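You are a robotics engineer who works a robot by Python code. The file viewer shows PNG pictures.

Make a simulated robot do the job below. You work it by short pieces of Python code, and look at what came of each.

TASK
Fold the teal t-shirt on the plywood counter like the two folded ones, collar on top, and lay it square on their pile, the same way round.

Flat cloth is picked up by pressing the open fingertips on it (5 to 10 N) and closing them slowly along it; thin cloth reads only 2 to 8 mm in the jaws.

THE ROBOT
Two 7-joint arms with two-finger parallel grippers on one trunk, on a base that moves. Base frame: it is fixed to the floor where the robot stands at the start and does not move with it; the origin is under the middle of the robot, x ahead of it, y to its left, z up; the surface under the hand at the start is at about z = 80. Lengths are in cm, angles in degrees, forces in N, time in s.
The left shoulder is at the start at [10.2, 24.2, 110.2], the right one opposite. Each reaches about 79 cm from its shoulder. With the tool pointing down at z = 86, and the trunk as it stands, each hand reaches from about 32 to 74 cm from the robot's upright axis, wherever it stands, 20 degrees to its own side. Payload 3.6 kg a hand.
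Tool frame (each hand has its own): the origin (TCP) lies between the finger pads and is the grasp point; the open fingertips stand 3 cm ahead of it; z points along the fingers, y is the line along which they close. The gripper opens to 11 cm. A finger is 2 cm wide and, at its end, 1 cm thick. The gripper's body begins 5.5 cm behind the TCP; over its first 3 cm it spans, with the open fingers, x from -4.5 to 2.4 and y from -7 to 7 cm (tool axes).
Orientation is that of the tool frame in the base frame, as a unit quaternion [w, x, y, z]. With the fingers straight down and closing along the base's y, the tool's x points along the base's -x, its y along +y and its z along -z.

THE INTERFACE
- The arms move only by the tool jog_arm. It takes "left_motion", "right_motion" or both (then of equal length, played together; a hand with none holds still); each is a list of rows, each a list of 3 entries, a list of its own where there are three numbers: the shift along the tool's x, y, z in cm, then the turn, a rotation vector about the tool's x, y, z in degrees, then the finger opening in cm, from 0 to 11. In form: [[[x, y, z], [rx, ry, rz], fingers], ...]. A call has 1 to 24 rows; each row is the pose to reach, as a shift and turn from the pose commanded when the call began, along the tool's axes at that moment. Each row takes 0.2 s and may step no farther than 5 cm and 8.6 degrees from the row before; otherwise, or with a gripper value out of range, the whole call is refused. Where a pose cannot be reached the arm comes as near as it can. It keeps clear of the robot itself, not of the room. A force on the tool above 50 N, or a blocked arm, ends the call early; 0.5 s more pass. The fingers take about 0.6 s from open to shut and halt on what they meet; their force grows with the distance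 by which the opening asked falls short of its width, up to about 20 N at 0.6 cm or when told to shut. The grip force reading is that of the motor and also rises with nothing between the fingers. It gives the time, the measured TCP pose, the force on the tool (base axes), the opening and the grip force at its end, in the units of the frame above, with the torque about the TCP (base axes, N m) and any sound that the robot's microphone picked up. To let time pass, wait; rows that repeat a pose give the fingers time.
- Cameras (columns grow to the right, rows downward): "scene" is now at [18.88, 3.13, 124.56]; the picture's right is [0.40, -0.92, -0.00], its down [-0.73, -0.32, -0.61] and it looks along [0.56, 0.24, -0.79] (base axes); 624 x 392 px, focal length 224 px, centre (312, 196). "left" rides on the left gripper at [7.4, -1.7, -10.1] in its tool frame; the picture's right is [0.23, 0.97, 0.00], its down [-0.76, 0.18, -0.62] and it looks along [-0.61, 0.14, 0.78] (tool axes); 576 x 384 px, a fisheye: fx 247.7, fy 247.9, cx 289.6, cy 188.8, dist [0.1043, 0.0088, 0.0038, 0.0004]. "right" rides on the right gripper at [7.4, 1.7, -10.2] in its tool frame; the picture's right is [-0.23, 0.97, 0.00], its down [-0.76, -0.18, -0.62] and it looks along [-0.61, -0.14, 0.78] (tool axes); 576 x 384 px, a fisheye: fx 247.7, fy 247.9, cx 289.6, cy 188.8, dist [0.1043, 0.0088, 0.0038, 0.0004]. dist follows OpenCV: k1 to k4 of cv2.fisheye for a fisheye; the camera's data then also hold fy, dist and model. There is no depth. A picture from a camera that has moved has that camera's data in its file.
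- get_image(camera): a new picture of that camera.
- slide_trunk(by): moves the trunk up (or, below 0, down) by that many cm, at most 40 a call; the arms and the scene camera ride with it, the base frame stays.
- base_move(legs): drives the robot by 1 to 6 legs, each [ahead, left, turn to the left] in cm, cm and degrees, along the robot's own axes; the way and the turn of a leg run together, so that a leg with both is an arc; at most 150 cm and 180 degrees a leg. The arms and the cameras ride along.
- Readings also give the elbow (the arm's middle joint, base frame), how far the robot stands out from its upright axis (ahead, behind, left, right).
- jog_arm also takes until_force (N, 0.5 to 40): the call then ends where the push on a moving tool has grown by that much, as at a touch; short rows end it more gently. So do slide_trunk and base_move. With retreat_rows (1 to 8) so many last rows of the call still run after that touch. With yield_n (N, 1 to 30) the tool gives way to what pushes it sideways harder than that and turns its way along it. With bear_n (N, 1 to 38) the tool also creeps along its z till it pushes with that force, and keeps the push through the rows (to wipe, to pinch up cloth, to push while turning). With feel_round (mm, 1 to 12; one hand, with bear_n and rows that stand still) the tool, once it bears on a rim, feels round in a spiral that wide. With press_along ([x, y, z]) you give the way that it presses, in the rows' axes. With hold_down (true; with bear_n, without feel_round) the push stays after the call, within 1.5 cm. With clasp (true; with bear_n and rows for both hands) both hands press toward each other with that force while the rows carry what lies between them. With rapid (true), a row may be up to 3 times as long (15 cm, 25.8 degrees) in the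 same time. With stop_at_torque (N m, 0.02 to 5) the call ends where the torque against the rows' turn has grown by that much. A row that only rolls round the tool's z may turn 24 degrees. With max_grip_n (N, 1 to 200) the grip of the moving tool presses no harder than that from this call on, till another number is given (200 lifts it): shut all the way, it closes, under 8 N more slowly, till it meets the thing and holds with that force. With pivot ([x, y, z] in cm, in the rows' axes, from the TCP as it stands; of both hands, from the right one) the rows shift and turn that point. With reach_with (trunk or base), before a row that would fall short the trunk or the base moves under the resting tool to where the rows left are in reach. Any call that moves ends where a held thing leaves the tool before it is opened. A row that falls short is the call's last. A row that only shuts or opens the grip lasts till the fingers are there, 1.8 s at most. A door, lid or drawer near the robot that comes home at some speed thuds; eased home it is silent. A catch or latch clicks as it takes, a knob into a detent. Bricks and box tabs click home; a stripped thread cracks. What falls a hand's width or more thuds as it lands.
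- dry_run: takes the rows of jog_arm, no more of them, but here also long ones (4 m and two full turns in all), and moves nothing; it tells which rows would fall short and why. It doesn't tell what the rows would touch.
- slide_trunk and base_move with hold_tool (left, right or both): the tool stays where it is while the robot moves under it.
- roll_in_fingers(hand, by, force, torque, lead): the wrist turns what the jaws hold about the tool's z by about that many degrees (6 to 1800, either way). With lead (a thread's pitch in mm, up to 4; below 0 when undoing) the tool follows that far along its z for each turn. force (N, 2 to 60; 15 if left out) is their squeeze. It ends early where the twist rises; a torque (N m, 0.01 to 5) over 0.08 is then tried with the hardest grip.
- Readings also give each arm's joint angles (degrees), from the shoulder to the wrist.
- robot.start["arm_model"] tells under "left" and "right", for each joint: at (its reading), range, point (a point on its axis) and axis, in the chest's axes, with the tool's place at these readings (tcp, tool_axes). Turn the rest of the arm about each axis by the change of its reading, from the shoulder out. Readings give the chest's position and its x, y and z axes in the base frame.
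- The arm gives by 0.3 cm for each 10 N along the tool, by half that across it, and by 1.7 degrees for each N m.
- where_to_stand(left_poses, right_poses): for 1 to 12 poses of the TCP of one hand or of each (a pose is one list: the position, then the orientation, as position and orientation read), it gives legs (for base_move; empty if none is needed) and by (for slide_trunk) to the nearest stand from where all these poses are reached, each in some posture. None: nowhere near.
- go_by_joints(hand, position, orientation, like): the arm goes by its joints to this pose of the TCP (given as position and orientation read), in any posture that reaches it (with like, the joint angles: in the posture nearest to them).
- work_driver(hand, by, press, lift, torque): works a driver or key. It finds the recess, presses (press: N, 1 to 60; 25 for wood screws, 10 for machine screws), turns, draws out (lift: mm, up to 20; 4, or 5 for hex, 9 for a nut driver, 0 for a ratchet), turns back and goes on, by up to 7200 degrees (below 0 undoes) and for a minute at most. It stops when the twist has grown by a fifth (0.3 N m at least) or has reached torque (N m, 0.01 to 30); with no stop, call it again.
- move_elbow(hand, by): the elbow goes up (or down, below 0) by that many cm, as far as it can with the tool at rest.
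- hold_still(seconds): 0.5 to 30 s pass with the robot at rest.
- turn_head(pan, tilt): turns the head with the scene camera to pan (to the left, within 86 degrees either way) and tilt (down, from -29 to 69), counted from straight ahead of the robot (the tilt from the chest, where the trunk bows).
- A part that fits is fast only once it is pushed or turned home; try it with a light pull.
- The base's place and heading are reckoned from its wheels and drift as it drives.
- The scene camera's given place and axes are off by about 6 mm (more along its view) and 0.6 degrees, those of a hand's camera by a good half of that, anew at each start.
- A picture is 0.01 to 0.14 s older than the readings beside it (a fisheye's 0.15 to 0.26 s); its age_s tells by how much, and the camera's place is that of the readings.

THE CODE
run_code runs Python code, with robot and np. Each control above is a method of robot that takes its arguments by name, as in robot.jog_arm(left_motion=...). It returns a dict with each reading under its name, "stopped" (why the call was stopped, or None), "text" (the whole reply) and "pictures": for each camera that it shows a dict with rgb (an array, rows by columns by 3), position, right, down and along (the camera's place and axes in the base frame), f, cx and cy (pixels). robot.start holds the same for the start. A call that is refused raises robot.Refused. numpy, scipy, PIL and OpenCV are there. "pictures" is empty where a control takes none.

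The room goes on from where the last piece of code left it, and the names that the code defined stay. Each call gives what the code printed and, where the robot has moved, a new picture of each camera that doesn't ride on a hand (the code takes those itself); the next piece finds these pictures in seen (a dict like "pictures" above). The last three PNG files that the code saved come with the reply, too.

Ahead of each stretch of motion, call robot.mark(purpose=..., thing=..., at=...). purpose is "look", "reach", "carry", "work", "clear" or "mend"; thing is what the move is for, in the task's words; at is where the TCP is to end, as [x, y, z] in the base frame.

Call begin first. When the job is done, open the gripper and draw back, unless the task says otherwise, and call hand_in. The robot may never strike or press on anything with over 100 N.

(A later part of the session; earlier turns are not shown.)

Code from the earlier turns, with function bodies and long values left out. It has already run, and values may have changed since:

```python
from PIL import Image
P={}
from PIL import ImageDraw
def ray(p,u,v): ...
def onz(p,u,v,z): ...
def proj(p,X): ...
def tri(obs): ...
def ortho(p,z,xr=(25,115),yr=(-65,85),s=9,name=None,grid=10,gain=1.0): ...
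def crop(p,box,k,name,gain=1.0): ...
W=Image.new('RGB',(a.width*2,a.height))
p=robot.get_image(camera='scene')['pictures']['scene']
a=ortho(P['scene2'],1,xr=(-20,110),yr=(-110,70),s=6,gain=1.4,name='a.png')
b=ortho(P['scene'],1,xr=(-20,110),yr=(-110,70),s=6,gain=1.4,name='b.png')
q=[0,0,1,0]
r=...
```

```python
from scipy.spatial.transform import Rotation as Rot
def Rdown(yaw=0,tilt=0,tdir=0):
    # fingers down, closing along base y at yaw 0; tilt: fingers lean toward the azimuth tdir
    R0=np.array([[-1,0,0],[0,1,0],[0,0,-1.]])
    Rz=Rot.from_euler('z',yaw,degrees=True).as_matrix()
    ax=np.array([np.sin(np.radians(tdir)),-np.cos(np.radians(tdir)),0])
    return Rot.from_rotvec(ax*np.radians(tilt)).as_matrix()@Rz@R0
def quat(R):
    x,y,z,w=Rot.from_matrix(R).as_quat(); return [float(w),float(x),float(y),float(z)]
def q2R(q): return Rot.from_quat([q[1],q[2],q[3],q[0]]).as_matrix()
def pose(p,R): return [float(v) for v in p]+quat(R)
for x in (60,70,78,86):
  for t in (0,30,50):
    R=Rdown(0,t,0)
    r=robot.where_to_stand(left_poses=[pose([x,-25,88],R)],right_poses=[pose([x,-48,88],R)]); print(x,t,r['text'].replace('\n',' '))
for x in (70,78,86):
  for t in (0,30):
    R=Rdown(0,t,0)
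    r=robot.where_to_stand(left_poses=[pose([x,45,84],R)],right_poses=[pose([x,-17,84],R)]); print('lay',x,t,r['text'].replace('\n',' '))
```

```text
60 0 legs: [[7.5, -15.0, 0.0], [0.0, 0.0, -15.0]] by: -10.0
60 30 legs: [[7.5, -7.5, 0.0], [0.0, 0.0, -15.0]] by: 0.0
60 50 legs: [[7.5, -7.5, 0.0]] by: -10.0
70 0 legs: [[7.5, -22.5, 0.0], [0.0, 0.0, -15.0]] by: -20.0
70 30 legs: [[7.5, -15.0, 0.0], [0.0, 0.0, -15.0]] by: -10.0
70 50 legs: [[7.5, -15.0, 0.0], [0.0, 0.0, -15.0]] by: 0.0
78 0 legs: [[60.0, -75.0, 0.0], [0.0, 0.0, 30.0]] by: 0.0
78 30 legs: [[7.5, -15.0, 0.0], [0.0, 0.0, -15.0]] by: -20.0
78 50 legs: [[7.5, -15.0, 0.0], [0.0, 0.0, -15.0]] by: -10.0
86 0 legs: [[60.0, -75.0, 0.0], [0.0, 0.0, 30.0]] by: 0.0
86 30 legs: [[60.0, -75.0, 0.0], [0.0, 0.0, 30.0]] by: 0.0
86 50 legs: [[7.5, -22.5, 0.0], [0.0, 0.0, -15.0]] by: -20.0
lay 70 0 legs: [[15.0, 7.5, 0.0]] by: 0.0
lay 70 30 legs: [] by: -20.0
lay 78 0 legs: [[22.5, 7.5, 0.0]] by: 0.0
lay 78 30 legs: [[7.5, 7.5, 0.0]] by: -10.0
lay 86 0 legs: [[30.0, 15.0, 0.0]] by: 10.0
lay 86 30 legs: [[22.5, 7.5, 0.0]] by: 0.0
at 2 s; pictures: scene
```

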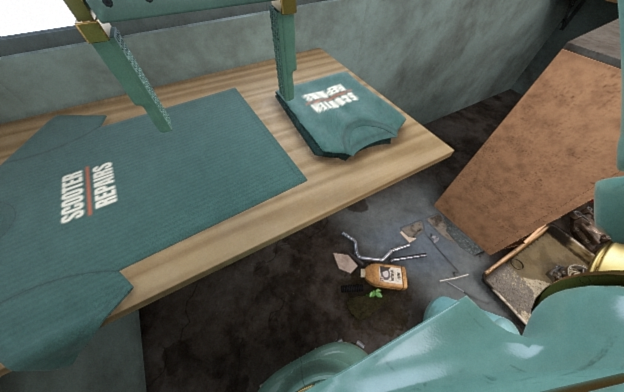

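```python
AM=robot.start['arm_model']
def rotm(a,t):
    a=np.asarray(a,float);a=a/np.linalg.norm(a);K=np.array([[0,-a[2],a[1]],[a[2],0,-a[0]],[-a[1],a[0],0]])
    return np.eye(3)+np.sin(t)*K+(1-np.cos(t))*K@K
def fk(h,q,ch):
    m=AM[h];R=np.eye(3);t=np.zeros(3);pts=[];axs=[]
    cp,cR=ch
    for i in range(7):
        p=np.array(m['point'][i]);a=np.array(m['axis'][i])
        pts.append(cp+cR@(R@p+t));axs.append(cR@R@a)
        Ri=rotm(a,np.radians(q[i]-m['at'][i]))
        t=R@(p-Ri@p)+t;R=R@Ri
    return cp+cR@(R@np.array(m['tcp'])+t),cR@R@np.array(m['tool_axes']).T,np.array(pts),np.array(axs)
def chest(r): return np.array(r['chest position']),np.array(r['chest axes']).T
ch0=chest(robot.start)
for h in ('left','right'):
    p,R,pts,_=fk(h,robot.start[h+'_joint angles'],ch0);print(p,np.round(R,3),pts[3])
def chest_at(bx,by,th,cx=8.15,cz=110.6,pitch=13.27):
    Rz=rotm([0,0,1],np.radians(th));return np.array([bx,by,0])+Rz@np.array([cx,0,cz]),Rz@rotm([0,1,0],np.radians(pitch))
def ik(h,p,R,ch,q0,it=60):
    q=np.array(q0,float);rg=np.array(AM[h]['range'])
    for _ in range(it):
        pp,RR,pts,axs=fk(h,q,ch)
        e=np.r_[p-pp,20*Rot.from_matrix(R@RR.T).as_rotvec()]
        if np.linalg.norm(e)<0.02:break
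        J=np.vstack([np.cross(axs,pp-pts).T,20*axs.T])
        free=np.ones(7,bool)
        for k in range(3):
            Jf=J*free
            dq=np.degrees(Jf.T@np.linalg.solve(Jf@Jf.T+1.0*np.eye(6),e))
            bad=((q>=rg[:,1]-1e-6)&(dq>0))|((q<=rg[:,0]+1e-6)&(dq<0))
            if not bad.any():break
            free&=~bad
        dq*=min(1,15/np.abs(dq).max());q=np.clip(q+dq,rg[:,0],rg[:,1])
    pp,RR,pts,axs=fk(h,q,ch)
    return q,np.linalg.norm(np.r_[p-pp,20*Rot.from_matrix(R@RR.T).as_rotvec()]),pts[3]
def family(h,p,R,ch,n=80,seed=0):
    rs=np.random.RandomState(seed);rg=np.array(AM[h]['range']);out=[]
    for _ in range(n):
        q,e,el=ik(h,np.array(p,float),R,ch,rs.uniform(rg[:,0],rg[:,1]))
        if e<0.1: out.append((q,el,np.min(np.minimum(q-rg[:,0],rg[:,1]-q))))
    return sorted(out,key=lambda o:-o[2])
np.set_printoptions(precision=1,suppress=True,linewidth=150)
for yaw in (-83.6,96.4):
    print('left',yaw)
    for q,el,m in family('left',[53,50,83],Rdown(yaw),chest_at(8,0,0))[:12]: print(q,el,round(m))
    print('right',yaw)
    for q,el,m in family('right',[61,-13,83],Rdown(yaw),chest_at(8,0,0))[:8]: print(q,el,round(m))
```

```text
[ 37.69186076  26.16300772 107.05754441] [[-1.     0.005 -0.007]
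 [ 0.005  1.    -0.003]
 [ 0.007 -0.003 -1.   ]] [ 21.15723099  49.83628353 124.43761279]
[ 40.88474405  -4.94824821 112.79162231] [[-1.     0.     0.001]
 [ 0.     1.     0.01 ]
 [-0.001  0.01  -1.   ]] [ 34.33556672 -33.09674714 128.04407226]
left -83.6
[  32.8   71.3  -18.5   96.8  111.  -115.2  -33. ] [ 24.3  53.4 100.9] 47
[  30.7   68.9  -14.2   96.8  110.8 -119.   -31.8] [24.3 53.  99.7] 45
[  95.9   81.8  -96.5   96.8 -119.8   91.2   84.8] [ 25.3  54.6 108.9] 44
[  28.2   63.2   -6.2   96.8  110.8 -128.2  -28.7] [24.5 51.9 97.1] 36
[-31.4 110.   16.   96.8 -96.7  69.3  91.2] [ 28.1  53.2 116.3] 35
[  27.9   62.    -4.9   96.8  110.9 -130.1  -28. ] [24.6 51.6 96.6] 34
[-29.  113.9   9.9  96.8 124.  -64.2 -53.6] [ 29.   52.5 117.9] 33
[  35.4   73.5  -23.3   96.8 -141.6  111.7   73. ] [ 24.3  53.8 102. ] 22
[-27.8 128.2  -5.   96.8 137.8 -47.6 -67.7] [ 32.8  48.8 122.7] 19
[  68.8   -5.8   65.9   96.8    0.4 -143.1 -104.5] [44.5 23.7 93.5] 17
[  68.9   -5.9   66.    96.8    0.  -142.9 -104.7] [44.6 23.6 93.5] 17
[ 110.5   -6.2  113.1   96.8  -72.5  -79.3 -149.2] [ 49.2  23.5 113. ] 17
right -83.6
code7:35: RuntimeWarning: divide by zero encountered in scalar divide
  dq*=min(1,15/np.abs(dq).max());q=np.clip(q+dq,rg[:,0],rg[:,1])
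[ 107.9   28.  -111.4   94.2 -111.2   83.6  -55.5] [ 46.9 -36.4 111.5] 36
[ 116.6   23.9 -124.1   94.2  -98.4   72.   -52.7] [ 47.1 -34.6 115.4] 23
[  80.3   29.   -73.2   94.2 -149.9  118.8  -75.4] [ 44.7 -36.9  99.8] 14
[  78.6   28.5  -70.8   94.2 -152.8  121.2  -77.4] [ 44.6 -36.6  99. ] 11
[ 127.8   13.7 -142.6   94.2  -75.    54.   -53.9] [ 46.9 -29.9 120.9] 4
[  69.1   24.3  -56.9   94.3  110.6 -136.7 -168.8] [ 43.3 -34.8  94.9] 3
[  61.    18.1  -44.2   94.3  161.   155.5 -113.7] [ 41.9 -31.9  91.3] 3
[ 113.1   25.8 -119.    94.3  119.5  -76.7  169.7] [ 47.1 -35.5 113.8] 2
left 96.4
[-29.4 113.   11.2  96.8 123.4 -65.3 127. ] [ 28.8  52.7 117.6] 34
[ 111.1   81.1 -113.9   96.8  115.   -87.9  137.6] [ 25.6  54.6 110. ] 33
[  56.5   79.9  -51.5   96.8  112.6 -100.2  142. ] [ 24.7  54.5 105.8] 30
[-39.1 104.5  29.1  96.8 118.2 -77.  133.1] [ 26.9  54.  113.8] 27
[  37.    74.4  -25.8   96.8  111.4 -110.2  145.3] [ 24.3  53.9 102.5] 27
[  30.8   69.1  -14.3   96.8  110.8 -118.8  148.2] [24.3 53.  99.8] 24
[  30.7   68.9  -14.1   96.8  110.8 -119.1  148.3] [24.3 53.  99.7] 24
[ -42.9  103.    34.5   96.8 -107.6   79.3  -90.9] [ 26.5  54.2 113. ] 23
[ 119.8   80.4 -123.9   96.8 -114.2   85.7  -93. ] [ 25.8  54.5 110.8] 23
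[  34.9   73.1  -22.4   96.8 -142.2  112.3 -107.4] [ 24.3  53.7 101.8] 22
[121.   -0.2 125.4  96.8 -89.8 -63.6  28.3] [ 48.3  26.4 118.1] 22
[-27.5 125.9  -3.   96.8 135.  -50.1 115. ] [ 32.1  49.5 122. ] 21
right 96.4
[ 111.9   26.4 -117.1   94.2 -105.6   78.4  126. ] [ 47.  -35.7 113.2] 30
[  68.3   23.8  -55.7   94.3  110.7 -138.2   11.7] [ 43.2 -34.6  94.6] 26
[  66.3   22.5  -52.7   94.2  111.1 -142.1   13.2] [ 42.8 -34.   93.7] 22
[  65.3   21.8  -51.2   94.3  111.4 -144.3   14.1] [ 42.7 -33.7  93.3] 20
[ 119.6   21.8 -128.7   94.3  123.8  -67.5  -15.2] [ 47.2 -33.7 116.8] 18
[  63.2   20.1  -47.9   94.2  112.3 -149.2   16.3] [ 42.3 -32.9  92.3] 15
[ 124.    18.1 -135.9   94.3  128.1  -60.6  -19.7] [ 47.1 -31.9 118.9] 11
[ 125.4   16.6 -138.2   94.3  129.8  -58.4  -21.5] [ 47.1 -31.3 119.6] 9
at 2 s; pictures: none, as the robot has not moved
```

```python
from scipy.optimize import least_squares
O={'scene':{'hn':(50.9,-18.3),'hf':(101.2,-12.4),'an':(45.7,24.0),'cn':(41.3,21.7),'nn':(60.0,55.6),'tf':(108.4,43.1),'cf':(102.1,29.0),'af':(96.3,29.8),'rn':(62.1,30.3),'rf':(79.6,32.4),'TL':(35.0,64.3),'sn':(47.2,47.9)},
'left':{'hn':(50.6,-18.2),'an':(45.4,22.6),'cn':(41.1,20.2),'rn':(61.1,28.6),'TL':(35.4,61.2),'sn':(46.6,45.3)},
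'right':{'hn':(51.3,-17.4),'an':(46.3,24.0),'cn':(41.9,21.7),'nn':(60.3,55.4),'nf':(76.0,57.2),'rn':(62.7,30.3),'TR':(44.2,-57.9),'sn':(47.9,47.7)},
'scene2':{'hn':(51.6,-17.4),'hf':(102.4,-11.3),'an':(46.5,25.4),'cn':(41.8,22.8),'tf':(110.1,44.8),'cf':(103.4,30.1),'rn':(63.1,31.6),'rf':(80.8,33.8),'TR':(44.1,-59.3)}}
OBS=[(c,k,proj(P[c],[v[0],v[1],80])) for c in O for k,v in O[c].items()]
names=sorted({k for _,k,_ in OBS})
def corr(p,e):
    R=np.array([p['right'],p['down'],p['along']]).T
    R2=R@Rot.from_rotvec(np.radians(e[3:])).as_matrix()
    q=dict(p);q['position']=np.array(p['position'])+R@e[:3];q['right'],q['down'],q['along']=R2.T;return q
cid={'scene':0,'scene2':0,'left':1,'right':2}
def res(v):
    E=v[:18].reshape(3,6);z=v[18];X=v[19:].reshape(-1,2);out=[]
    for c,k,uv in OBS:
        out+=list((proj(corr(P[c],E[cid[c]]),[*X[names.index(k)],z-(0.2 if k[0]=='T' else 0)])-uv)/0.6)
    out+=list(E[0]/[.4,.4,.7,.45,.45,.45])+list(E[1]/[.35,.35,.4,.35,.35,.35])+list(E[2]/[.35,.35,.4,.35,.35,.35])
    return np.array(out)
v0=np.r_[np.zeros(18),80,np.array([[np.mean([O[c][k][i] for c in O if k in O[c]]) for i in (0,1)] for k in names]).ravel()]
s=least_squares(res,v0);np.set_printoptions(precision=2)
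E=s.x[:18].reshape(3,6);print(E,s.x[18],np.sqrt(np.mean(s.fun**2)))
F=dict(zip(names,s.x[19:].reshape(-1,2)));print(F)
hm=(F['hn']+F['hf'])/2;nm=(F['nn']+F['nf'])/2;U=(nm-hm)/np.linalg.norm(nm-hm);V=np.array([U[1],-U[0]])
print(np.degrees(np.arctan2(U[1],U[0])),np.degrees(np.arctan2(*(F['hf']-F['hn'])[::-1])),np.degrees(np.arctan2(*(F['an']-F['hn'])[::-1])))
for k in names: print(k,np.round([(F[k]-hm)@U,(F[k]-hm)@V],1))
CE={'scene':E[0],'left':E[1],'right':E[2]}
ims=[ortho(corr(P[c],E[cid[c]]),85,xr=(45,95),yr=(-60,-15),s=10,grid=5) for c in ('scene2','left','right')]
W=Image.new('RGB',(450*3,500));[W.paste(im,(450*i,0)) for i,im in enumerate(ims)];W.save('a.png')
```

```text
[[ 0.32  0.15  1.54  0.14  0.23 -0.14]
 [ 0.21  0.36 -0.39 -0.33  0.04  0.09]
 [-0.09 -0.24 -0.11  0.14 -0.39 -0.39]] 80.89683353245272 0.5149882295324135
{'TL': array([35.53, 61.44]), 'TR': array([ 43.68, -57.91]), 'af': array([93.92, 28.46]), 'an': array([45.48, 22.92]), 'cf': array([99.41, 27.51]), 'cn': array([41.18, 20.58]), 'hf': array([ 98.85, -11.85]), 'hn': array([ 50.52, -17.48]), 'nf': array([73.85, 54.53]), 'nn': array([58.88, 52.86]), 'rf': array([77.93, 30.91]), 'rn': array([61.21, 28.86]), 'sn': array([46.81, 45.52]), 'tf': array([105.55,  41.23])}
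96.93915944254658 6.643659349534651 97.1075209947149
TL [ 80.3 -29.7]
TR [-39.2 -36. ]
af [40.5 24.3]
an [ 40.8 -24.4]
cf [38.9 29.6]
cn [ 39. -29.]
hf [-0.1 24.3]
hn [  0.1 -24.3]
nf [68.8  7.5]
nn [68.9 -7.5]
rf [44.8  8.7]
rn [44.8 -8.1]
sn [ 63.1 -20.4]
tf [51.8 37.4]
at 2 s; pictures: a.png
```

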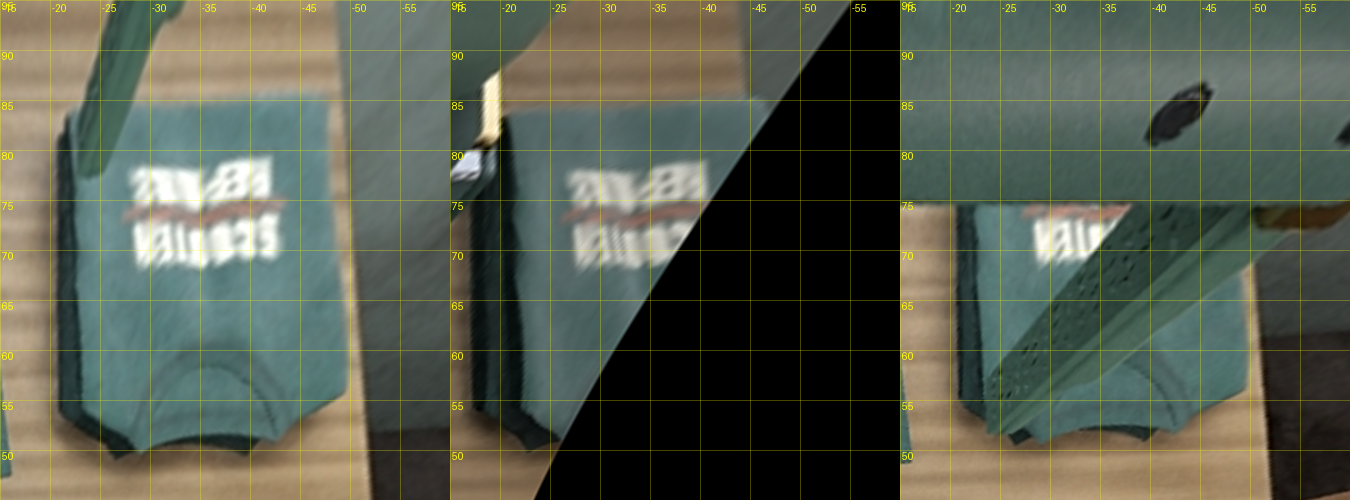

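```python
from scipy.spatial.transform import Slerp
from scipy.interpolate import PchipInterpolator
def sh(u,v): return hm+u*U+v*V
def simpath(h,q,keys,verbose=True):
    # keys: (pos,R,(bx,by,th,cx,cz,pitch))
    prev=None
    for k in keys:
        if prev is None: prev=k; continue
        sl=Slerp([0,1],Rot.from_matrix([prev[1],k[1]]));me=0;my=-99
        for t in np.linspace(0,1,13)[1:]:
            b=(1-t)*np.array(prev[2])+t*np.array(k[2])
            q,e,el=ik(h,(1-t)*np.array(prev[0])+t*np.array(k[0]),sl(t).as_matrix(),chest_at(*b),q);me=max(me,e);my=max(my,el[1])
        if verbose: print(h,np.round(k[0]),'q',np.round(q),'el',np.round(el),'err',round(me,1),'maxy',round(my))
        prev=k
    return q
b0=(3,-5,0,8.15,110.6,13.3);b1=(3,-5,0,5,125,8);b2=(25,1,0,5,125,8)
for h,pp,yy in (('left',sh(63,-13.5),43),('right',sh(2,-13.5),-18)):
    s0=np.array(robot.start[h+'_position'])+[3,-5,0]
    simpath(h,robot.start[h+'_joint angles'],[(s0,Rdown(),b0),([*pp,84],Rdown(-83),b0),([45,yy,108],Rdown(-88,15),b0),([33,yy,120],Rdown(-88,30),b0),([33,yy,135],Rdown(-88,30),b1),([46,yy,99],Rdown(-88,15),b1),([68,yy,99],Rdown(-88,15),b2),([86,yy,85],Rdown(-88,10),b2)])
for c,uv in (('scene',(363/2,695/2)),('scene',(503/2,460/2)),('left',(770/2,2/2)),('left',(733/2,140/2)),('scene2',(277/2,622/2)),('scene2',(291/2,780/2))):
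    print(c,onz(corr(P[c],E[cid[c]]),*uv,0))
```

```text
left [54. 46. 84.] q [ 112.   71. -116.   81.  121.  -87.  -48.] el [ 26.  48. 111.] err 0.0 maxy 49
left [ 45  43 108] q [ 144.   89. -100.  109.  144. -132.  -18.] el [ 16.  50. 112.] err 0.0 maxy 50
left [ 33  43 120] q [  89.  109.  -21.  116.  164. -135.  -20.] el [  5.  49. 115.] err 0.0 maxy 50
left [ 33  43 135] q [  75.  102.  -13.  112.  162. -138.  -15.] el [  6.  50. 130.] err 0.0 maxy 50
left [46 43 99] q [ 81.  88. -86. 108. 100. -75. -44.] el [ 14.  50. 124.] err 0.0 maxy 50
left [68 43 99] q [ 81.  84. -86. 116.  96. -79. -30.] el [ 38.  56. 123.] err 0.0 maxy 56
left [86 43 85] q [ 74.  39. -85.  44. 102. -70. -63.] el [ 56.  43. 114.] err 0.0 maxy 56
right [ 61. -14.  84.] q [ 104.   18. -105.   76. -113.   91.  -66.] el [ 44. -36. 110.] err 0.0 maxy -36
right [ 45 -18 108] q [ 135.   39.  -91.  124. -109.  110.  -43.] el [ 35. -46. 124.] err 0.0 maxy -38
right [ 33 -18 120] q [157.  38. -75. 131. -98. 123. -37.] el [ 28. -46. 132.] err 0.0 maxy -46
right [ 33 -18 135] q [ 152.   39.  -80.  127. -101.  121.  -41.] el [ 25. -46. 146.] err 0.0 maxy -46
right [ 46 -18  99] q [ 104.   36. -111.  123. -137.   86.  -25.] el [ 37. -45. 126.] err 0.0 maxy -45
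right [ 68 -18  99] q [ 105.   47. -114.  126. -137.   83.  -32.] el [ 55. -44. 127.] err 0.0 maxy -44
right [ 86 -18  85] q [  84.   21. -109.   59. -114.   65.  -67.] el [ 61. -32. 117.] err 0.0 maxy -32
scene [ 3.8  60.42  0.  ]
scene [68.14 64.53  0.  ]
left [13.9  62.07  0.  ]
left [44.9  64.49  0.  ]
scene2 [70.42 65.45  0.  ]
scene2 [36.97 63.47  0.  ]
at 2 s; pictures: none, as the robot has not moved
```

```python
ST={'r':r}
def upd(r,show=True):
    ST['r']=r
    if show:
        print('t',r['t'],'stopped',r['stopped'],'base',r['robot x, y, heading'],'out',r['stands out'],'chest',r['chest position'])
        for h in ('left','right'): print(' ',h,r[h+'_position'],'F',r[h+'_force'],'open',r[h+'_opening'],'gf',r[h+'_gripper_force'],'el',r[h+'_elbow'],'q',r[h+'_joint angles'])
    return r
def cur(h):
    r=ST['r'];return np.array(r[h+'_position'],float),q2R(r[h+'_orientation'])
def path(h,keys,n,o0=None,ease=True,ts=None):
    # keys: list of (pos,R,opening); smooth curve from the present pose; n rows
    p0,R0=cur(h);o0=ST['r'][h+'_opening'] if o0 is None else o0
    ps=np.array([p0]+[k[0] for k in keys],float);Rs=[R0]+[k[1] for k in keys];os_=np.array([o0]+[k[2] for k in keys],float)
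    if ts is None:
        d=[max(np.linalg.norm(ps[i+1]-ps[i]),0.55*np.degrees(Rot.from_matrix(Rs[i].T@Rs[i+1]).magnitude()),1e-3) for i in range(len(keys))]
        ts=np.r_[0,np.cumsum(d)]
    ts=np.array(ts,float)/ts[-1]
    u=np.arange(1,n+1)/n
    if ease:
        a=0.18;vm=1/(1-a);u=np.where(u<a,vm*u**2/(2*a),np.where(u>1-a,1-vm*(1-u)**2/(2*a),vm*(u-a/2)))
    u=np.clip(u,0,1)
    pp=PchipInterpolator(ts,ps)(u);RR=Slerp(ts,Rot.from_matrix(Rs))(u).as_matrix();oo=np.interp(u,ts,os_)
    return [[[float(v) for v in R0.T@(p-p0)],[float(v) for v in np.degrees(Rot.from_matrix(R0.T@R).as_rotvec())],float(np.clip(o,0,11))] for p,R,o in zip(pp,RR,oo)]
def steps(rows):
    p=np.array([[0,0,0]]+[r_[0] for r_ in rows]);R=Rot.from_rotvec(np.radians([[0,0,0]]+[r_[1] for r_ in rows]))
    return round(np.linalg.norm(np.diff(p,axis=0),axis=1).max(),1),round(np.degrees((R[:-1].inv()*R[1:]).magnitude()).max(),1)
def pic(c):
    return corr(robot.get_image(camera=c)['pictures'][c],CE[c])
def show(p,name,k=2,gain=1.2): return crop(p,(0,0,p['rgb'].shape[1],p['rgb'].shape[0]),k,name,gain)
ZT=80.8
gL=sh(63,-13.5);gR=sh(2.0,-13.5)
robot.mark(purpose='reach',thing='teal t-shirt',at=[float(gL[0]),float(gL[1]),84.0])
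upd(robot.base_move(legs=[[3,-5,0]]))
upd(robot.turn_head(pan=20,tilt=50),False)
L=path('left',[([gL[0]-2,gL[1]-4,93],Rdown(-70),5),([*gL,86.5],Rdown(-83),4.5)],16)
R_=path('right',[([gR[0]-3,gR[1]+0.5,95],Rdown(-70),5),([*gR,86.5],Rdown(-83),4.5)],16)
print(steps(L),steps(R_));d=robot.dry_run(left_motion=L,right_motion=R_)['text'];print(d)
if 'every row' in d:
    upd(robot.jog_arm(left_motion=L,right_motion=R_))
    pl,pr=pic('left'),pic('right');show(pl,'l.png');show(pr,'r.png')
```

```text
t 2.9 stopped None base [2.67, -4.99, 0.2] out [47.0, 30.0, 57.0, 39.0] chest [11.37, -5.02, 110.61]
  left [40.81, 21.13, 107.07] F [0.0, -0.1, -0.2] open 11.0 gf 0.0 el [24.1, 44.9, 124.39] q [160.6, 59.6, -122.2, 127.2, 158.3, -109.7, 94.8]
  right [44.03, -9.99, 112.7] F [-0.5, -0.4, -0.6] open 11.0 gf 0.1 el [37.4, -38.09, 128.02] q [139.9, 22.0, -91.8, 102.8, -92.0, 114.5, -136.3]
(np.float64(3.2), np.float64(6.4)) (np.float64(3.3), np.float64(6.6))
every row is in reach
t 8.7 stopped None base [2.67, -4.99, 0.2] out [64.0, 30.0, 61.0, 39.0] chest [11.33, -4.95, 110.64]
  left [53.67, 46.29, 86.62] F [-0.2, -0.1, 0.0] open 4.5 gf 0.0 el [25.1, 48.2, 110.6] q [108.5, 72.7, -105.4, 82.9, 121.8, -95.8, -44.3]
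  right [60.96, -14.33, 86.62] F [-0.5, -0.4, -0.5] open 4.6 gf 0.0 el [43.59, -36.8, 111.72] q [107.3, 19.4, -105.1, 78.7, -110.8, 92.3, -66.6]
at 9 s; pictures: scene, l.png, r.png
```

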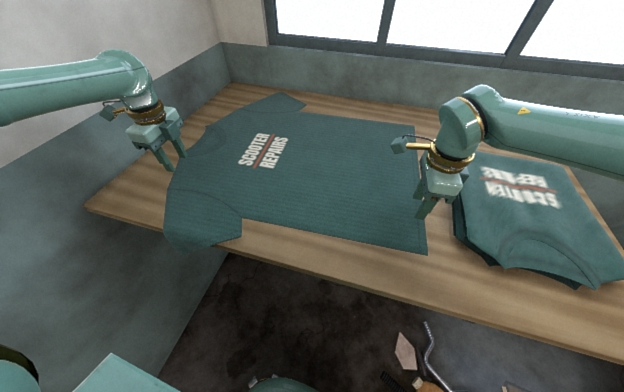

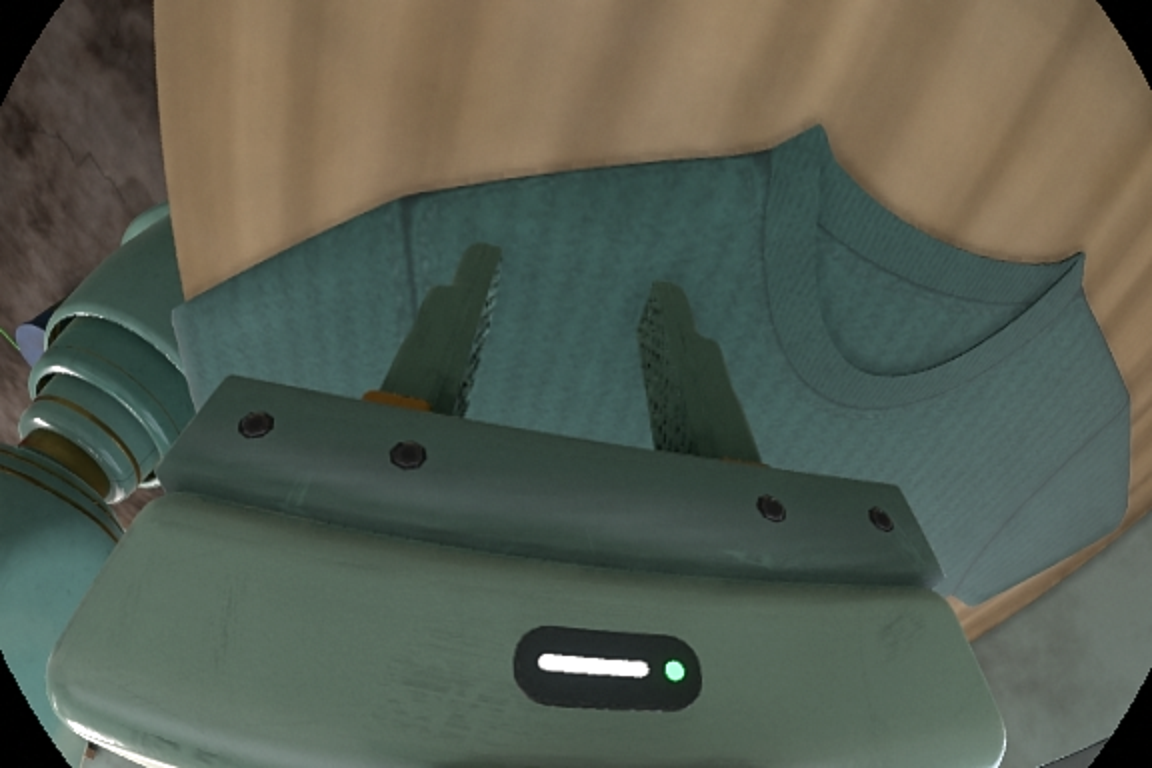

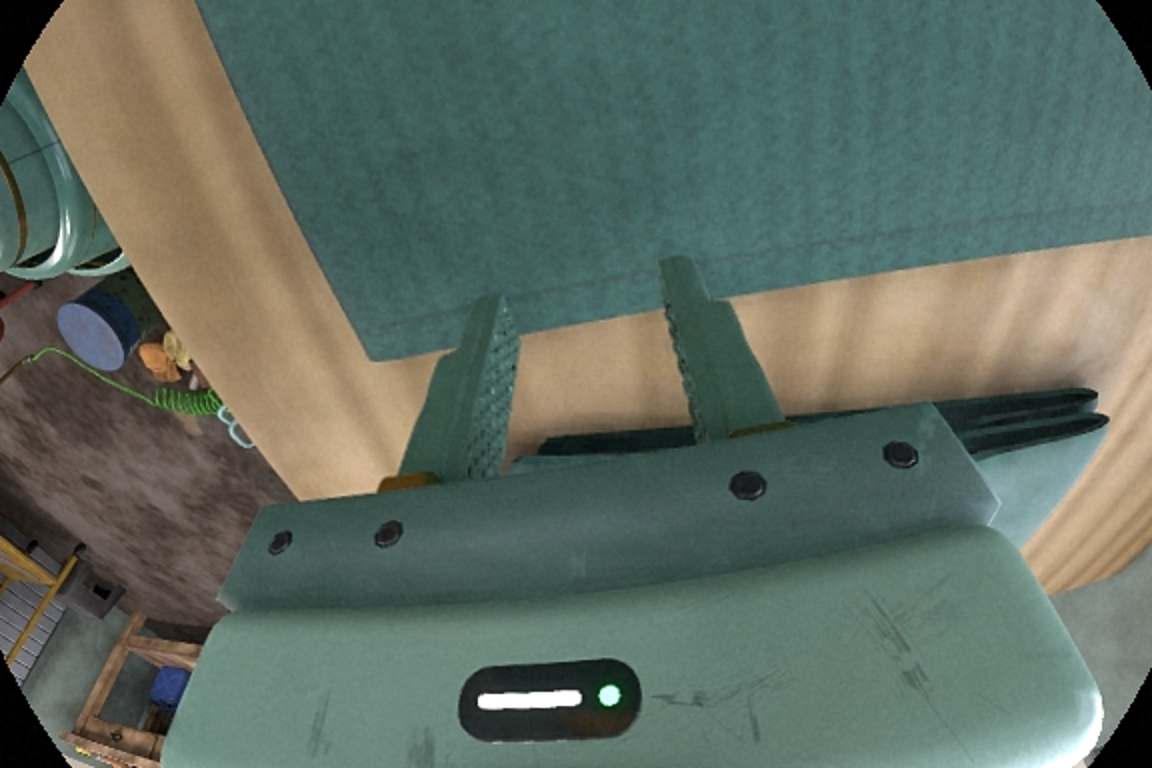

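```python
def omark(p,z,c,half,s,pts=(),gain=1.3,grid=5):
    xr=(c[0]-half,c[0]+half);yr=(c[1]-half,c[1]+half)
    im=ortho(p,z,xr=xr,yr=yr,s=s,grid=grid,gain=gain);d=ImageDraw.Draw(im)
    for q in pts:
        u=(yr[1]-q[1])*s;v=(xr[1]-q[0])*s;d.ellipse([u-3,v-3,u+3,v+3],outline=(255,0,0))
    return im
def side(ims,name):
    W=Image.new('RGB',(sum(i.width for i in ims),max(i.height for i in ims)));x=0
    for i in ims: W.paste(i,(x,0));x+=i.width
    W.save(name)
def tips(h):
    p,R=cur(h);o=ST['r'][h+'_opening']
    return [p+R@[a,b*(o/2+c),3] for a in (-1,1) for b in (-1,1) for c in (0,1)]
side([omark(pl,ZT,gL,22,15,tips('left')+list(F.values())),omark(pr,ZT,gR,22,15,tips('right')+list(F.values()))],'a.png')
print(tri([(corr(P['right'],E[2]),*proj(P['right'],[*O['right']['hn'],80])),(corr(P['left'],E[1]),*proj(P['left'],[*O['left']['hn'],80])),(pr,371/2,361/2)]))
print(tri([(corr(P['right'],E[2]),*proj(P['right'],[*O['right']['nn'],80])),(pl,822/2,124/2)]))
print(tri([(corr(P['right'],E[2]),*proj(P['right'],[*O['right']['nf'],80])),(pl,1083/2,253/2)]))
```

```text
(array([ 50.92, -17.94,  80.12]), [array([-0.7,  0.8]), array([ 1.5, -0.1]), array([-1.6,  1.1])])
(array([59.54, 53.81, 80.35]), [array([0. , 1.5]), array([-4.3, -2.7])])
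(array([74.59, 55.42, 80.5 ]), [array([0.5, 0.9]), array([-2.7, -1.3])])
at 9 s; pictures: a.png
```

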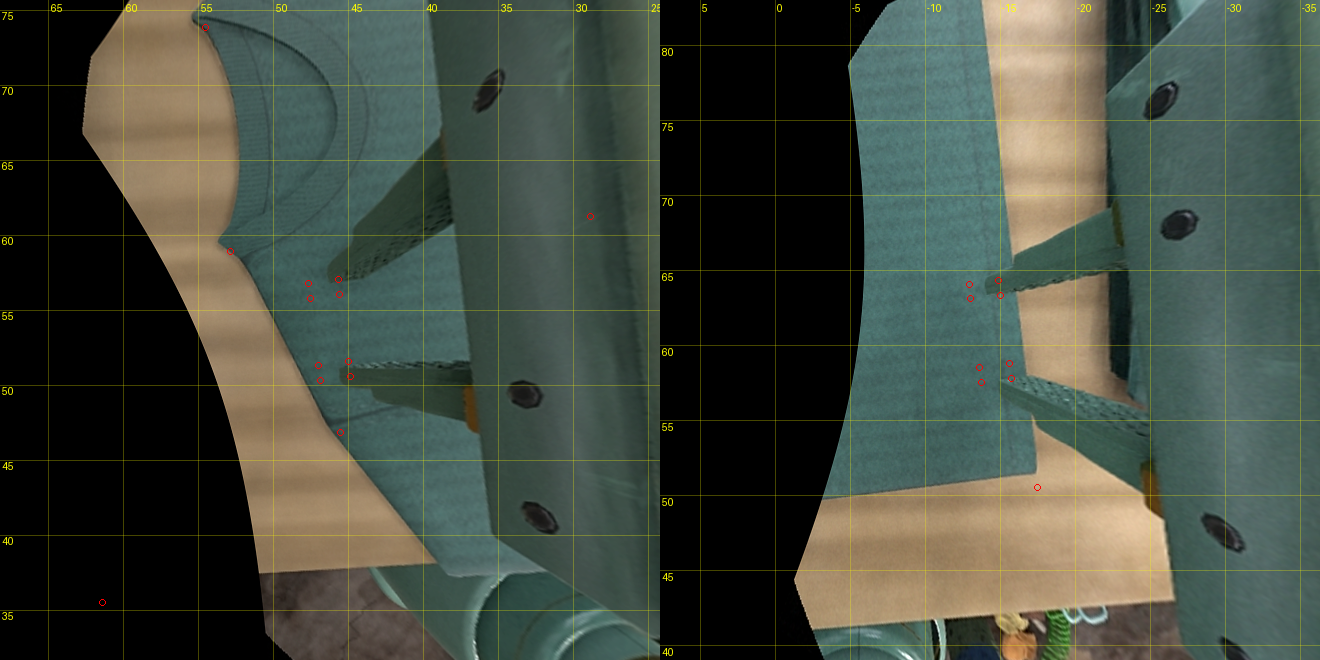

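```python
gL=gL+0.7*V;gR=gR+0.8*V
L=path('left',[([*gL,85.0],Rdown(-83),4.5),([*gL,82.6],Rdown(-83),4.5)],8,ease=False)
R_=path('right',[([*gR,85.0],Rdown(-83),4.5),([*gR,82.6],Rdown(-83),4.5)],8,ease=False)
upd(robot.jog_arm(left_motion=L,right_motion=R_,until_force=3))
def pinch(o,hands=('left','right'),n=10,f=7,wait=4):
    rows=[[[0,0,0],[0,0,0],o]]*wait+[[[0,0,0],[0,0,0],float(o*(1-(i+1)/n))] for i in range(n)]+[[[0,0,0],[0,0,0],0]]
    return upd(robot.jog_arm(**{h+'_motion':rows for h in hands},bear_n=f))
robot.mark(purpose='work',thing='teal t-shirt',at=[float(gL[0]),float(gL[1]),83.2])
r=pinch(4.5);print(r['text'][:400])
pl,pr=pic('left'),pic('right');show(pl,'l.png');show(pr,'r.png')
```

```text
t 10.9 stopped stopped in row 8 (right hand): the force on the tool changed by as much as was asked; the commanded pose now lies on the row's line, as far along as the tool got base [2.67, -4.99, 0.2] out [64.0, 30.0, 61.0, 38.0] chest [11.32, -4.94, 110.64]
  left [54.3, 46.34, 83.42] F [-0.1, 0.0, 0.0] open 4.5 gf 0.0 el [26.19, 47.71, 109.6] q [103.6, 70.5, -105.1, 79.7, 119.4, -89.9, -47.7]
  right [61.77, -14.21, 83.52] F [-0.3, 0.6, 1.2] open 4.21 gf 0.5 el [43.91, -35.9, 109.7] q [103.8, 17.6, -105.7, 74.6, -111.5, 89.4, -66.8]
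t 14.9 stopped None base [2.67, -4.99, 0.2] out [64.0, 30.0, 61.0, 38.0] chest [11.25, -4.97, 110.66]
  left [54.33, 46.22, 83.12] F [0.3, -0.5, 6.7] open 0.41 gf 20.4 el [26.2, 47.7, 109.41] q [102.8, 70.5, -104.7, 79.8, 118.7, -88.7, -48.1]
  right [61.83, -14.26, 83.42] F [0.7, 0.1, 6.9] open 0.47 gf 20.2 el [43.91, -35.8, 109.61] q [103.6, 17.6, -105.8, 74.4, -111.6, 89.1, -66.7]
t: 14.9
left_position: [54.33, 46.22, 83.12]
left_orientation: [0.005, 0.663, 0.748, 0.003]
left_force: [0.3, -0.5, 6.7]
left_mean force: [-0.19, -0.28, 6.05]
left_torque: [-0.01, -0.01, -0.01]
left_opening: 0.41
left_gripper_force: 20.4
left_joint angles: [102.8, 70.5, -104.7, 79.8, 118.7, -88.7, -48.1]
left_elbow: [26.2, 47.7, 109.41]
right_position: [61.83, -14.26, 83.42]
right_orientation: [0.
at 15 s; pictures: scene, l.png, r.png
```

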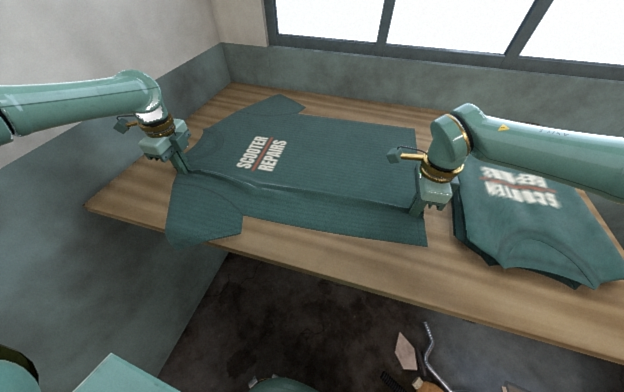

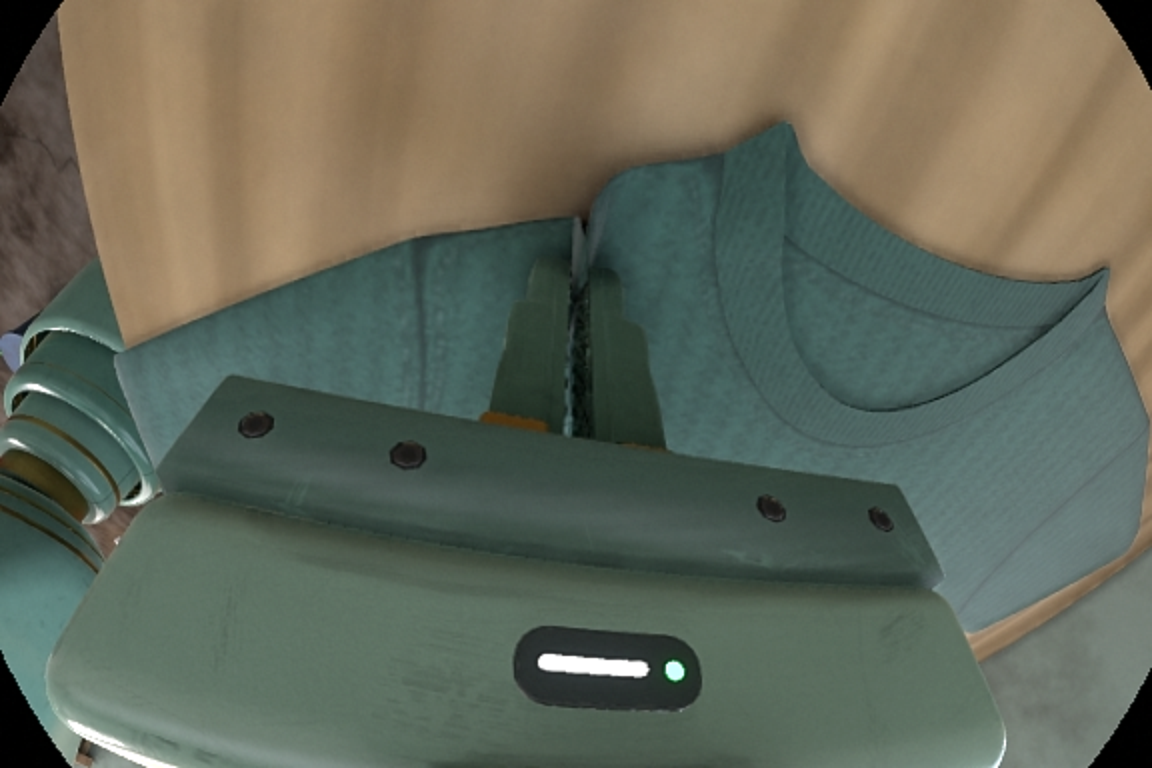

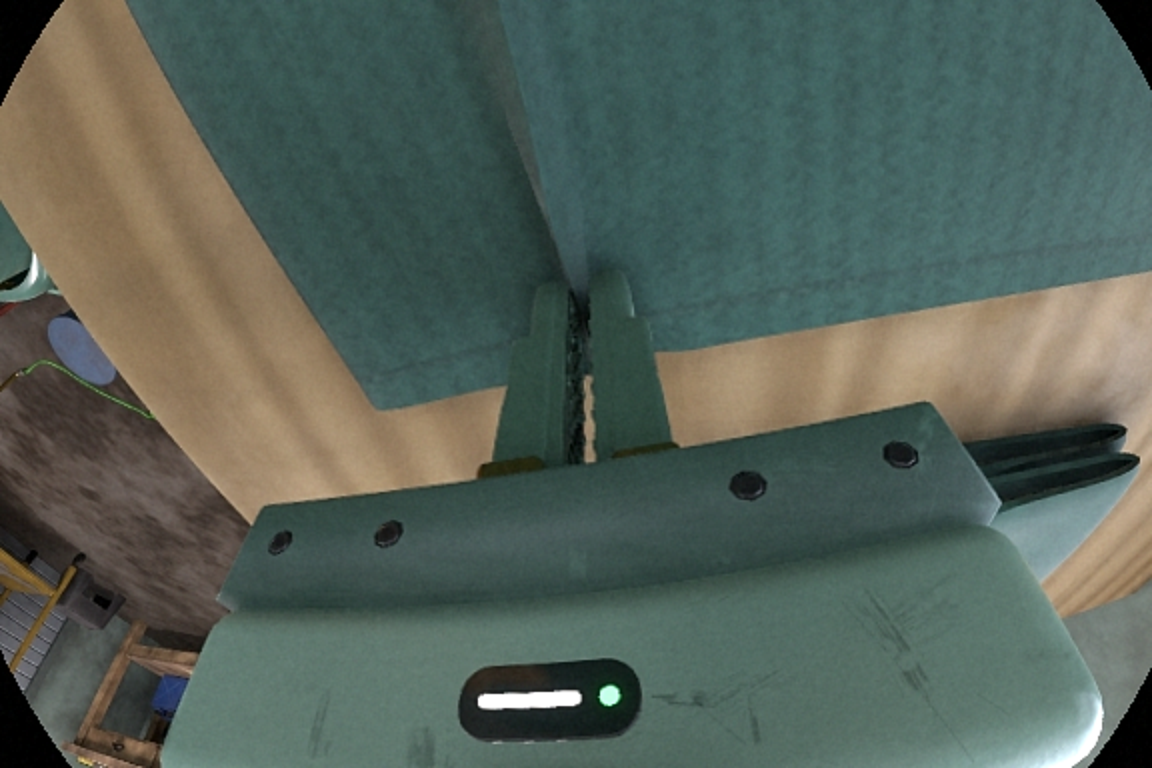

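```python
ZT=80.2
D=np.linalg.norm(cur('left')[0][:2]-cur('right')[0][:2]);print(D)
def pairkeys(ks,D):
    # ks: (x,y,z of the fingertips' midpoint, line azimuth, tilt, opening)
    out={'left':[],'right':[]}
    for x,y,z,az,t,o in ks:
        u=np.array([np.cos(np.radians(az)),np.sin(np.radians(az)),0]);R=Rdown(az-180,t,az-90)
        for h,sg in (('left',1),('right',-1)): out[h].append((np.array([x,y,z])+sg*D/2*u-3*R[:,2],R,o))
    return out
bnow=(2.67,-4.99,0.2,8.6,110.6,13.3)
for tm in (30,50,70):
    K=pairkeys([(56,15.7,92,96,0,0),(48,15,112,93,tm*0.5,0),(34,15,132,90,tm,0),(34,15,119,90,tm*0.6,0),(46,15,100,90,15,0),(62,15,89,90,15,0)],D+0.3)
    print(tm)
    for h in K:
        simpath(h,ST['r'][h+'_joint angles'],[(*cur(h),bnow)]+[(k[0],k[1],bnow) for k in K[h]])
    L=path('left',K['left'][:3],22,o0=0);R_=path('right',K['right'][:3],22,o0=0);print(steps(L),steps(R_),robot.dry_run(left_motion=L,right_motion=R_)['text'])
```

```text
60.94325557434555
30
left [53. 46. 95.] q [ 118.   74. -102.   85.  131. -113.  -36.] el [ 24.  48. 112.] err 0.0 maxy 48
left [ 46.  46. 115.] q [ 147.   82.  -94.   96.  158. -150.  -10.] el [ 19.  50. 115.] err 0.0 maxy 50
left [ 32.  46. 135.] q [ 170.   80.  -81.   94.  164. -159.   -6.] el [ 16.  49. 118.] err 8.1 maxy 50
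left [ 33.  46. 122.] q [  57.  131.  -15.  103.  164. -114.  -52.] el [  1.  43. 126.] err 8.1 maxy 50
left [ 45.  46. 103.] q [ 43. 105. -20. 109. 132. -97. -47.] el [ 12.  50. 118.] err 0.5 maxy 50
left [61. 46. 92.] q [-39. 122.  30.  77. 133. -64. -68.] el [ 29.  45. 119.] err 0.0 maxy 50
right [ 59. -15.  95.] q [ 117.   22. -103.   85. -108.  100.  -67.] el [ 43. -38. 117.] err 0.0 maxy -36
right [ 49. -16. 115.] q [ 142.   32.  -93.  107. -105.  114.  -55.] el [ 35. -43. 128.] err 0.0 maxy -39
right [ 32. -16. 135.] q [ 170.   27.  -77.   97. -111.  147.  -68.] el [ 24. -41. 137.] err 0.0 maxy -41
right [ 33. -16. 122.] q [ 146.   30.  -65.  119. -105.  140.  -43.] el [ 33. -42. 130.] err 0.0 maxy -41
right [ 45. -16. 103.] q [ 118.   34.  -82.  127. -125.  118.  -37.] el [ 40. -44. 118.] err 0.0 maxy -42
right [ 61. -16.  92.] q [ 105.   28.  -92.   94. -133.  100.  -53.] el [ 42. -41. 111.] err 0.0 maxy -41
(np.float64(3.2), np.float64(2.3)) (np.float64(3.4), np.float64(2.3)) left hand would fall short: row 15, 16, 17, 18, 19, 20, 21, 22 (row 15: joint 1, 5 at its end (1 is at the shoulder); short by 3.3 cm and 2.0 degrees; another posture of the arm reaches the last pose; with reach_with the robot looks for a place from which the rows are in reach)
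50
left [53. 46. 95.] q [ 118.   74. -102.   85.  131. -113.  -36.] el [ 24.  48. 112.] err 0.0 maxy 48
left [ 45.  46. 115.] q [ 142.   88.  -87.  104.  145. -136.  -20.] el [ 16.  50. 113.] err 0.0 maxy 50
left [ 32.  46. 134.] q [ 170.   85.  -73.  100.  164. -157.   -6.] el [ 14.  50. 115.] err 2.9 maxy 50
left [ 32.  46. 122.] q [  82.  113.  -18.  109.  164. -133.  -30.] el [  3.  48. 117.] err 3.8 maxy 50
left [ 45.  46. 103.] q [  84.   95.  -51.  109.  132. -114.  -37.] el [ 13.  50. 112.] err 0.0 maxy 50
left [61. 46. 92.] q [  80.   65.  -55.   77.  108. -104.  -50.] el [ 28.  47. 106.] err 0.0 maxy 50
right [ 59. -15.  95.] q [ 117.   22. -103.   85. -108.  100.  -67.] el [ 43. -38. 117.] err 0.0 maxy -36
right [ 48. -16. 115.] q [ 143.   34.  -91.  115. -111.  110.  -47.] el [ 34. -44. 128.] err 0.0 maxy -39
right [ 32. -16. 134.] q [ 170.   30.  -70.  112. -120.  142.  -57.] el [ 24. -42. 137.] err 0.0 maxy -42
right [ 32. -16. 122.] q [ 147.   29.  -62.  126. -112.  141.  -38.] el [ 33. -42. 131.] err 0.0 maxy -42
right [ 45. -16. 103.] q [ 116.   34.  -80.  127. -128.  121.  -39.] el [ 40. -44. 117.] err 0.0 maxy -42
right [ 61. -16.  92.] q [ 103.   28.  -90.   94. -136.  102.  -54.] el [ 42. -41. 110.] err 0.0 maxy -41
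(np.float64(3.2), np.float64(3.7)) (np.float64(3.4), np.float64(3.7)) left hand would fall short: row 17, 18, 19, 20, 21, 22 (row 17: joint 1, 5 at its end (1 is at the shoulder); short by 1.2 cm and 1.0 degrees; another posture of the arm reaches the last pose; with reach_with the robot looks for a place from which the rows are in reach)
70
left [53. 46. 95.] q [ 118.   74. -102.   85.  131. -113.  -36.] el [ 24.  48. 112.] err 0.0 maxy 48
left [ 45.  45. 114.] q [ 140.   95.  -84.  112.  133. -121.  -29.] el [ 13.  51. 111.] err 0.0 maxy 51
left [ 31.  46. 133.] q [ 158.   95.  -58.  109.  147. -134.  -24.] el [ 12.  50. 111.] err 0.0 maxy 51
left [ 32.  46. 121.] q [ 132.  104.  -51.  115.  164. -146.  -15.] el [  7.  50. 109.] err 0.0 maxy 50
left [ 45.  46. 103.] q [ 126.   94.  -90.  109.  133. -119.  -34.] el [ 14.  51. 111.] err 0.0 maxy 51
left [61. 46. 92.] q [110.  68. -99.  77. 116. -86. -56.] el [ 27.  47. 111.] err 0.0 maxy 50
right [ 59. -15.  95.] q [ 117.   22. -103.   85. -108.  100.  -67.] el [ 43. -38. 117.] err 0.0 maxy -36
right [ 48. -16. 114.] q [ 144.   36.  -91.  124. -119.  106.  -38.] el [ 34. -45. 128.] err 0.0 maxy -39
right [ 31. -16. 133.] q [ 170.   30.  -66.  126. -134.  142.  -48.] el [ 23. -43. 137.] err 0.0 maxy -43
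right [ 32. -16. 121.] q [ 148.   27.  -58.  133. -122.  145.  -36.] el [ 33. -41. 132.] err 0.0 maxy -41
right [ 45. -16. 103.] q [ 113.   34.  -77.  127. -132.  126.  -42.] el [ 40. -44. 115.] err 0.0 maxy -41
right [ 61. -16.  92.] q [ 100.   28.  -85.   94. -140.  106.  -57.] el [ 42. -41. 109.] err 0.0 maxy -41
(np.float64(3.2), np.float64(5.2)) (np.float64(3.4), np.float64(5.1)) every row is in reach
at 15 s; pictures: scene
```

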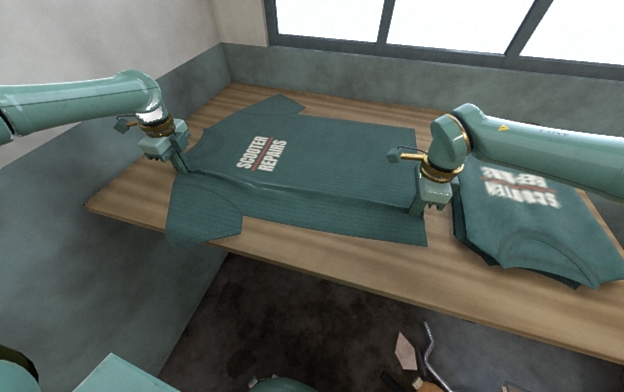

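```python
def go2(K,n,o0=0,ease=True,check=True,**kw):
    hs=list(K)
    # one common timing for both hands
    ds=[]
    for h in hs:
        p0,R0=cur(h);ps=[p0]+[np.array(k[0],float) for k in K[h]];Rs=[R0]+[k[1] for k in K[h]]
        ds.append([max(np.linalg.norm(ps[i+1]-ps[i]),0.55*np.degrees(Rot.from_matrix(Rs[i].T@Rs[i+1]).magnitude()),1e-3) for i in range(len(K[h]))])
    ts=kw.pop('ts',np.r_[0,np.cumsum(np.max(ds,axis=0))])
    M={h+'_motion':path(h,K[h],n,o0=(o0[h] if isinstance(o0,dict) else o0),ease=ease,ts=ts) for h in hs}
    d=robot.dry_run(**M)['text'];print([steps(m) for m in M.values()],d)
    if check=='dry' or (check and 'every row' not in d): return None
    return upd(robot.jog_arm(**M,**kw))
K=pairkeys([(56.5,15.7,91,96,3,0),(48,15,111,93,35,0)],D+0.3)
robot.mark(purpose='work',thing='teal t-shirt',at=[float(v) for v in K['left'][-1][0]])
go2(K,14)
pl,pr,ps=pic('left'),pic('right'),pic('scene');show(pl,'l.png');show(pr,'r.png');show(ps,'s.png')
```

```text
[(np.float64(2.9), np.float64(4.1)), (np.float64(3.0), np.float64(4.1))] every row is in reach
t 18.4 stopped None base [2.67, -4.99, 0.2] out [48.0, 30.0, 61.0, 46.0] chest [11.36, -4.95, 110.53]
  left [45.0, 45.5, 113.19] F [0.2, -1.0, -1.0] open 0.37 gf 19.6 el [12.68, 50.5, 110.5] q [132.7, 95.7, -78.6, 112.6, 131.8, -118.9, -30.2]
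  right [47.97, -15.56, 113.11] F [-0.1, 0.5, -1.7] open 0.43 gf 20.0 el [34.17, -44.89, 127.3] q [143.0, 35.5, -91.7, 125.0, -119.5, 105.5, -36.6]
at 19 s; pictures: scene, l.png, r.png, s.png
```

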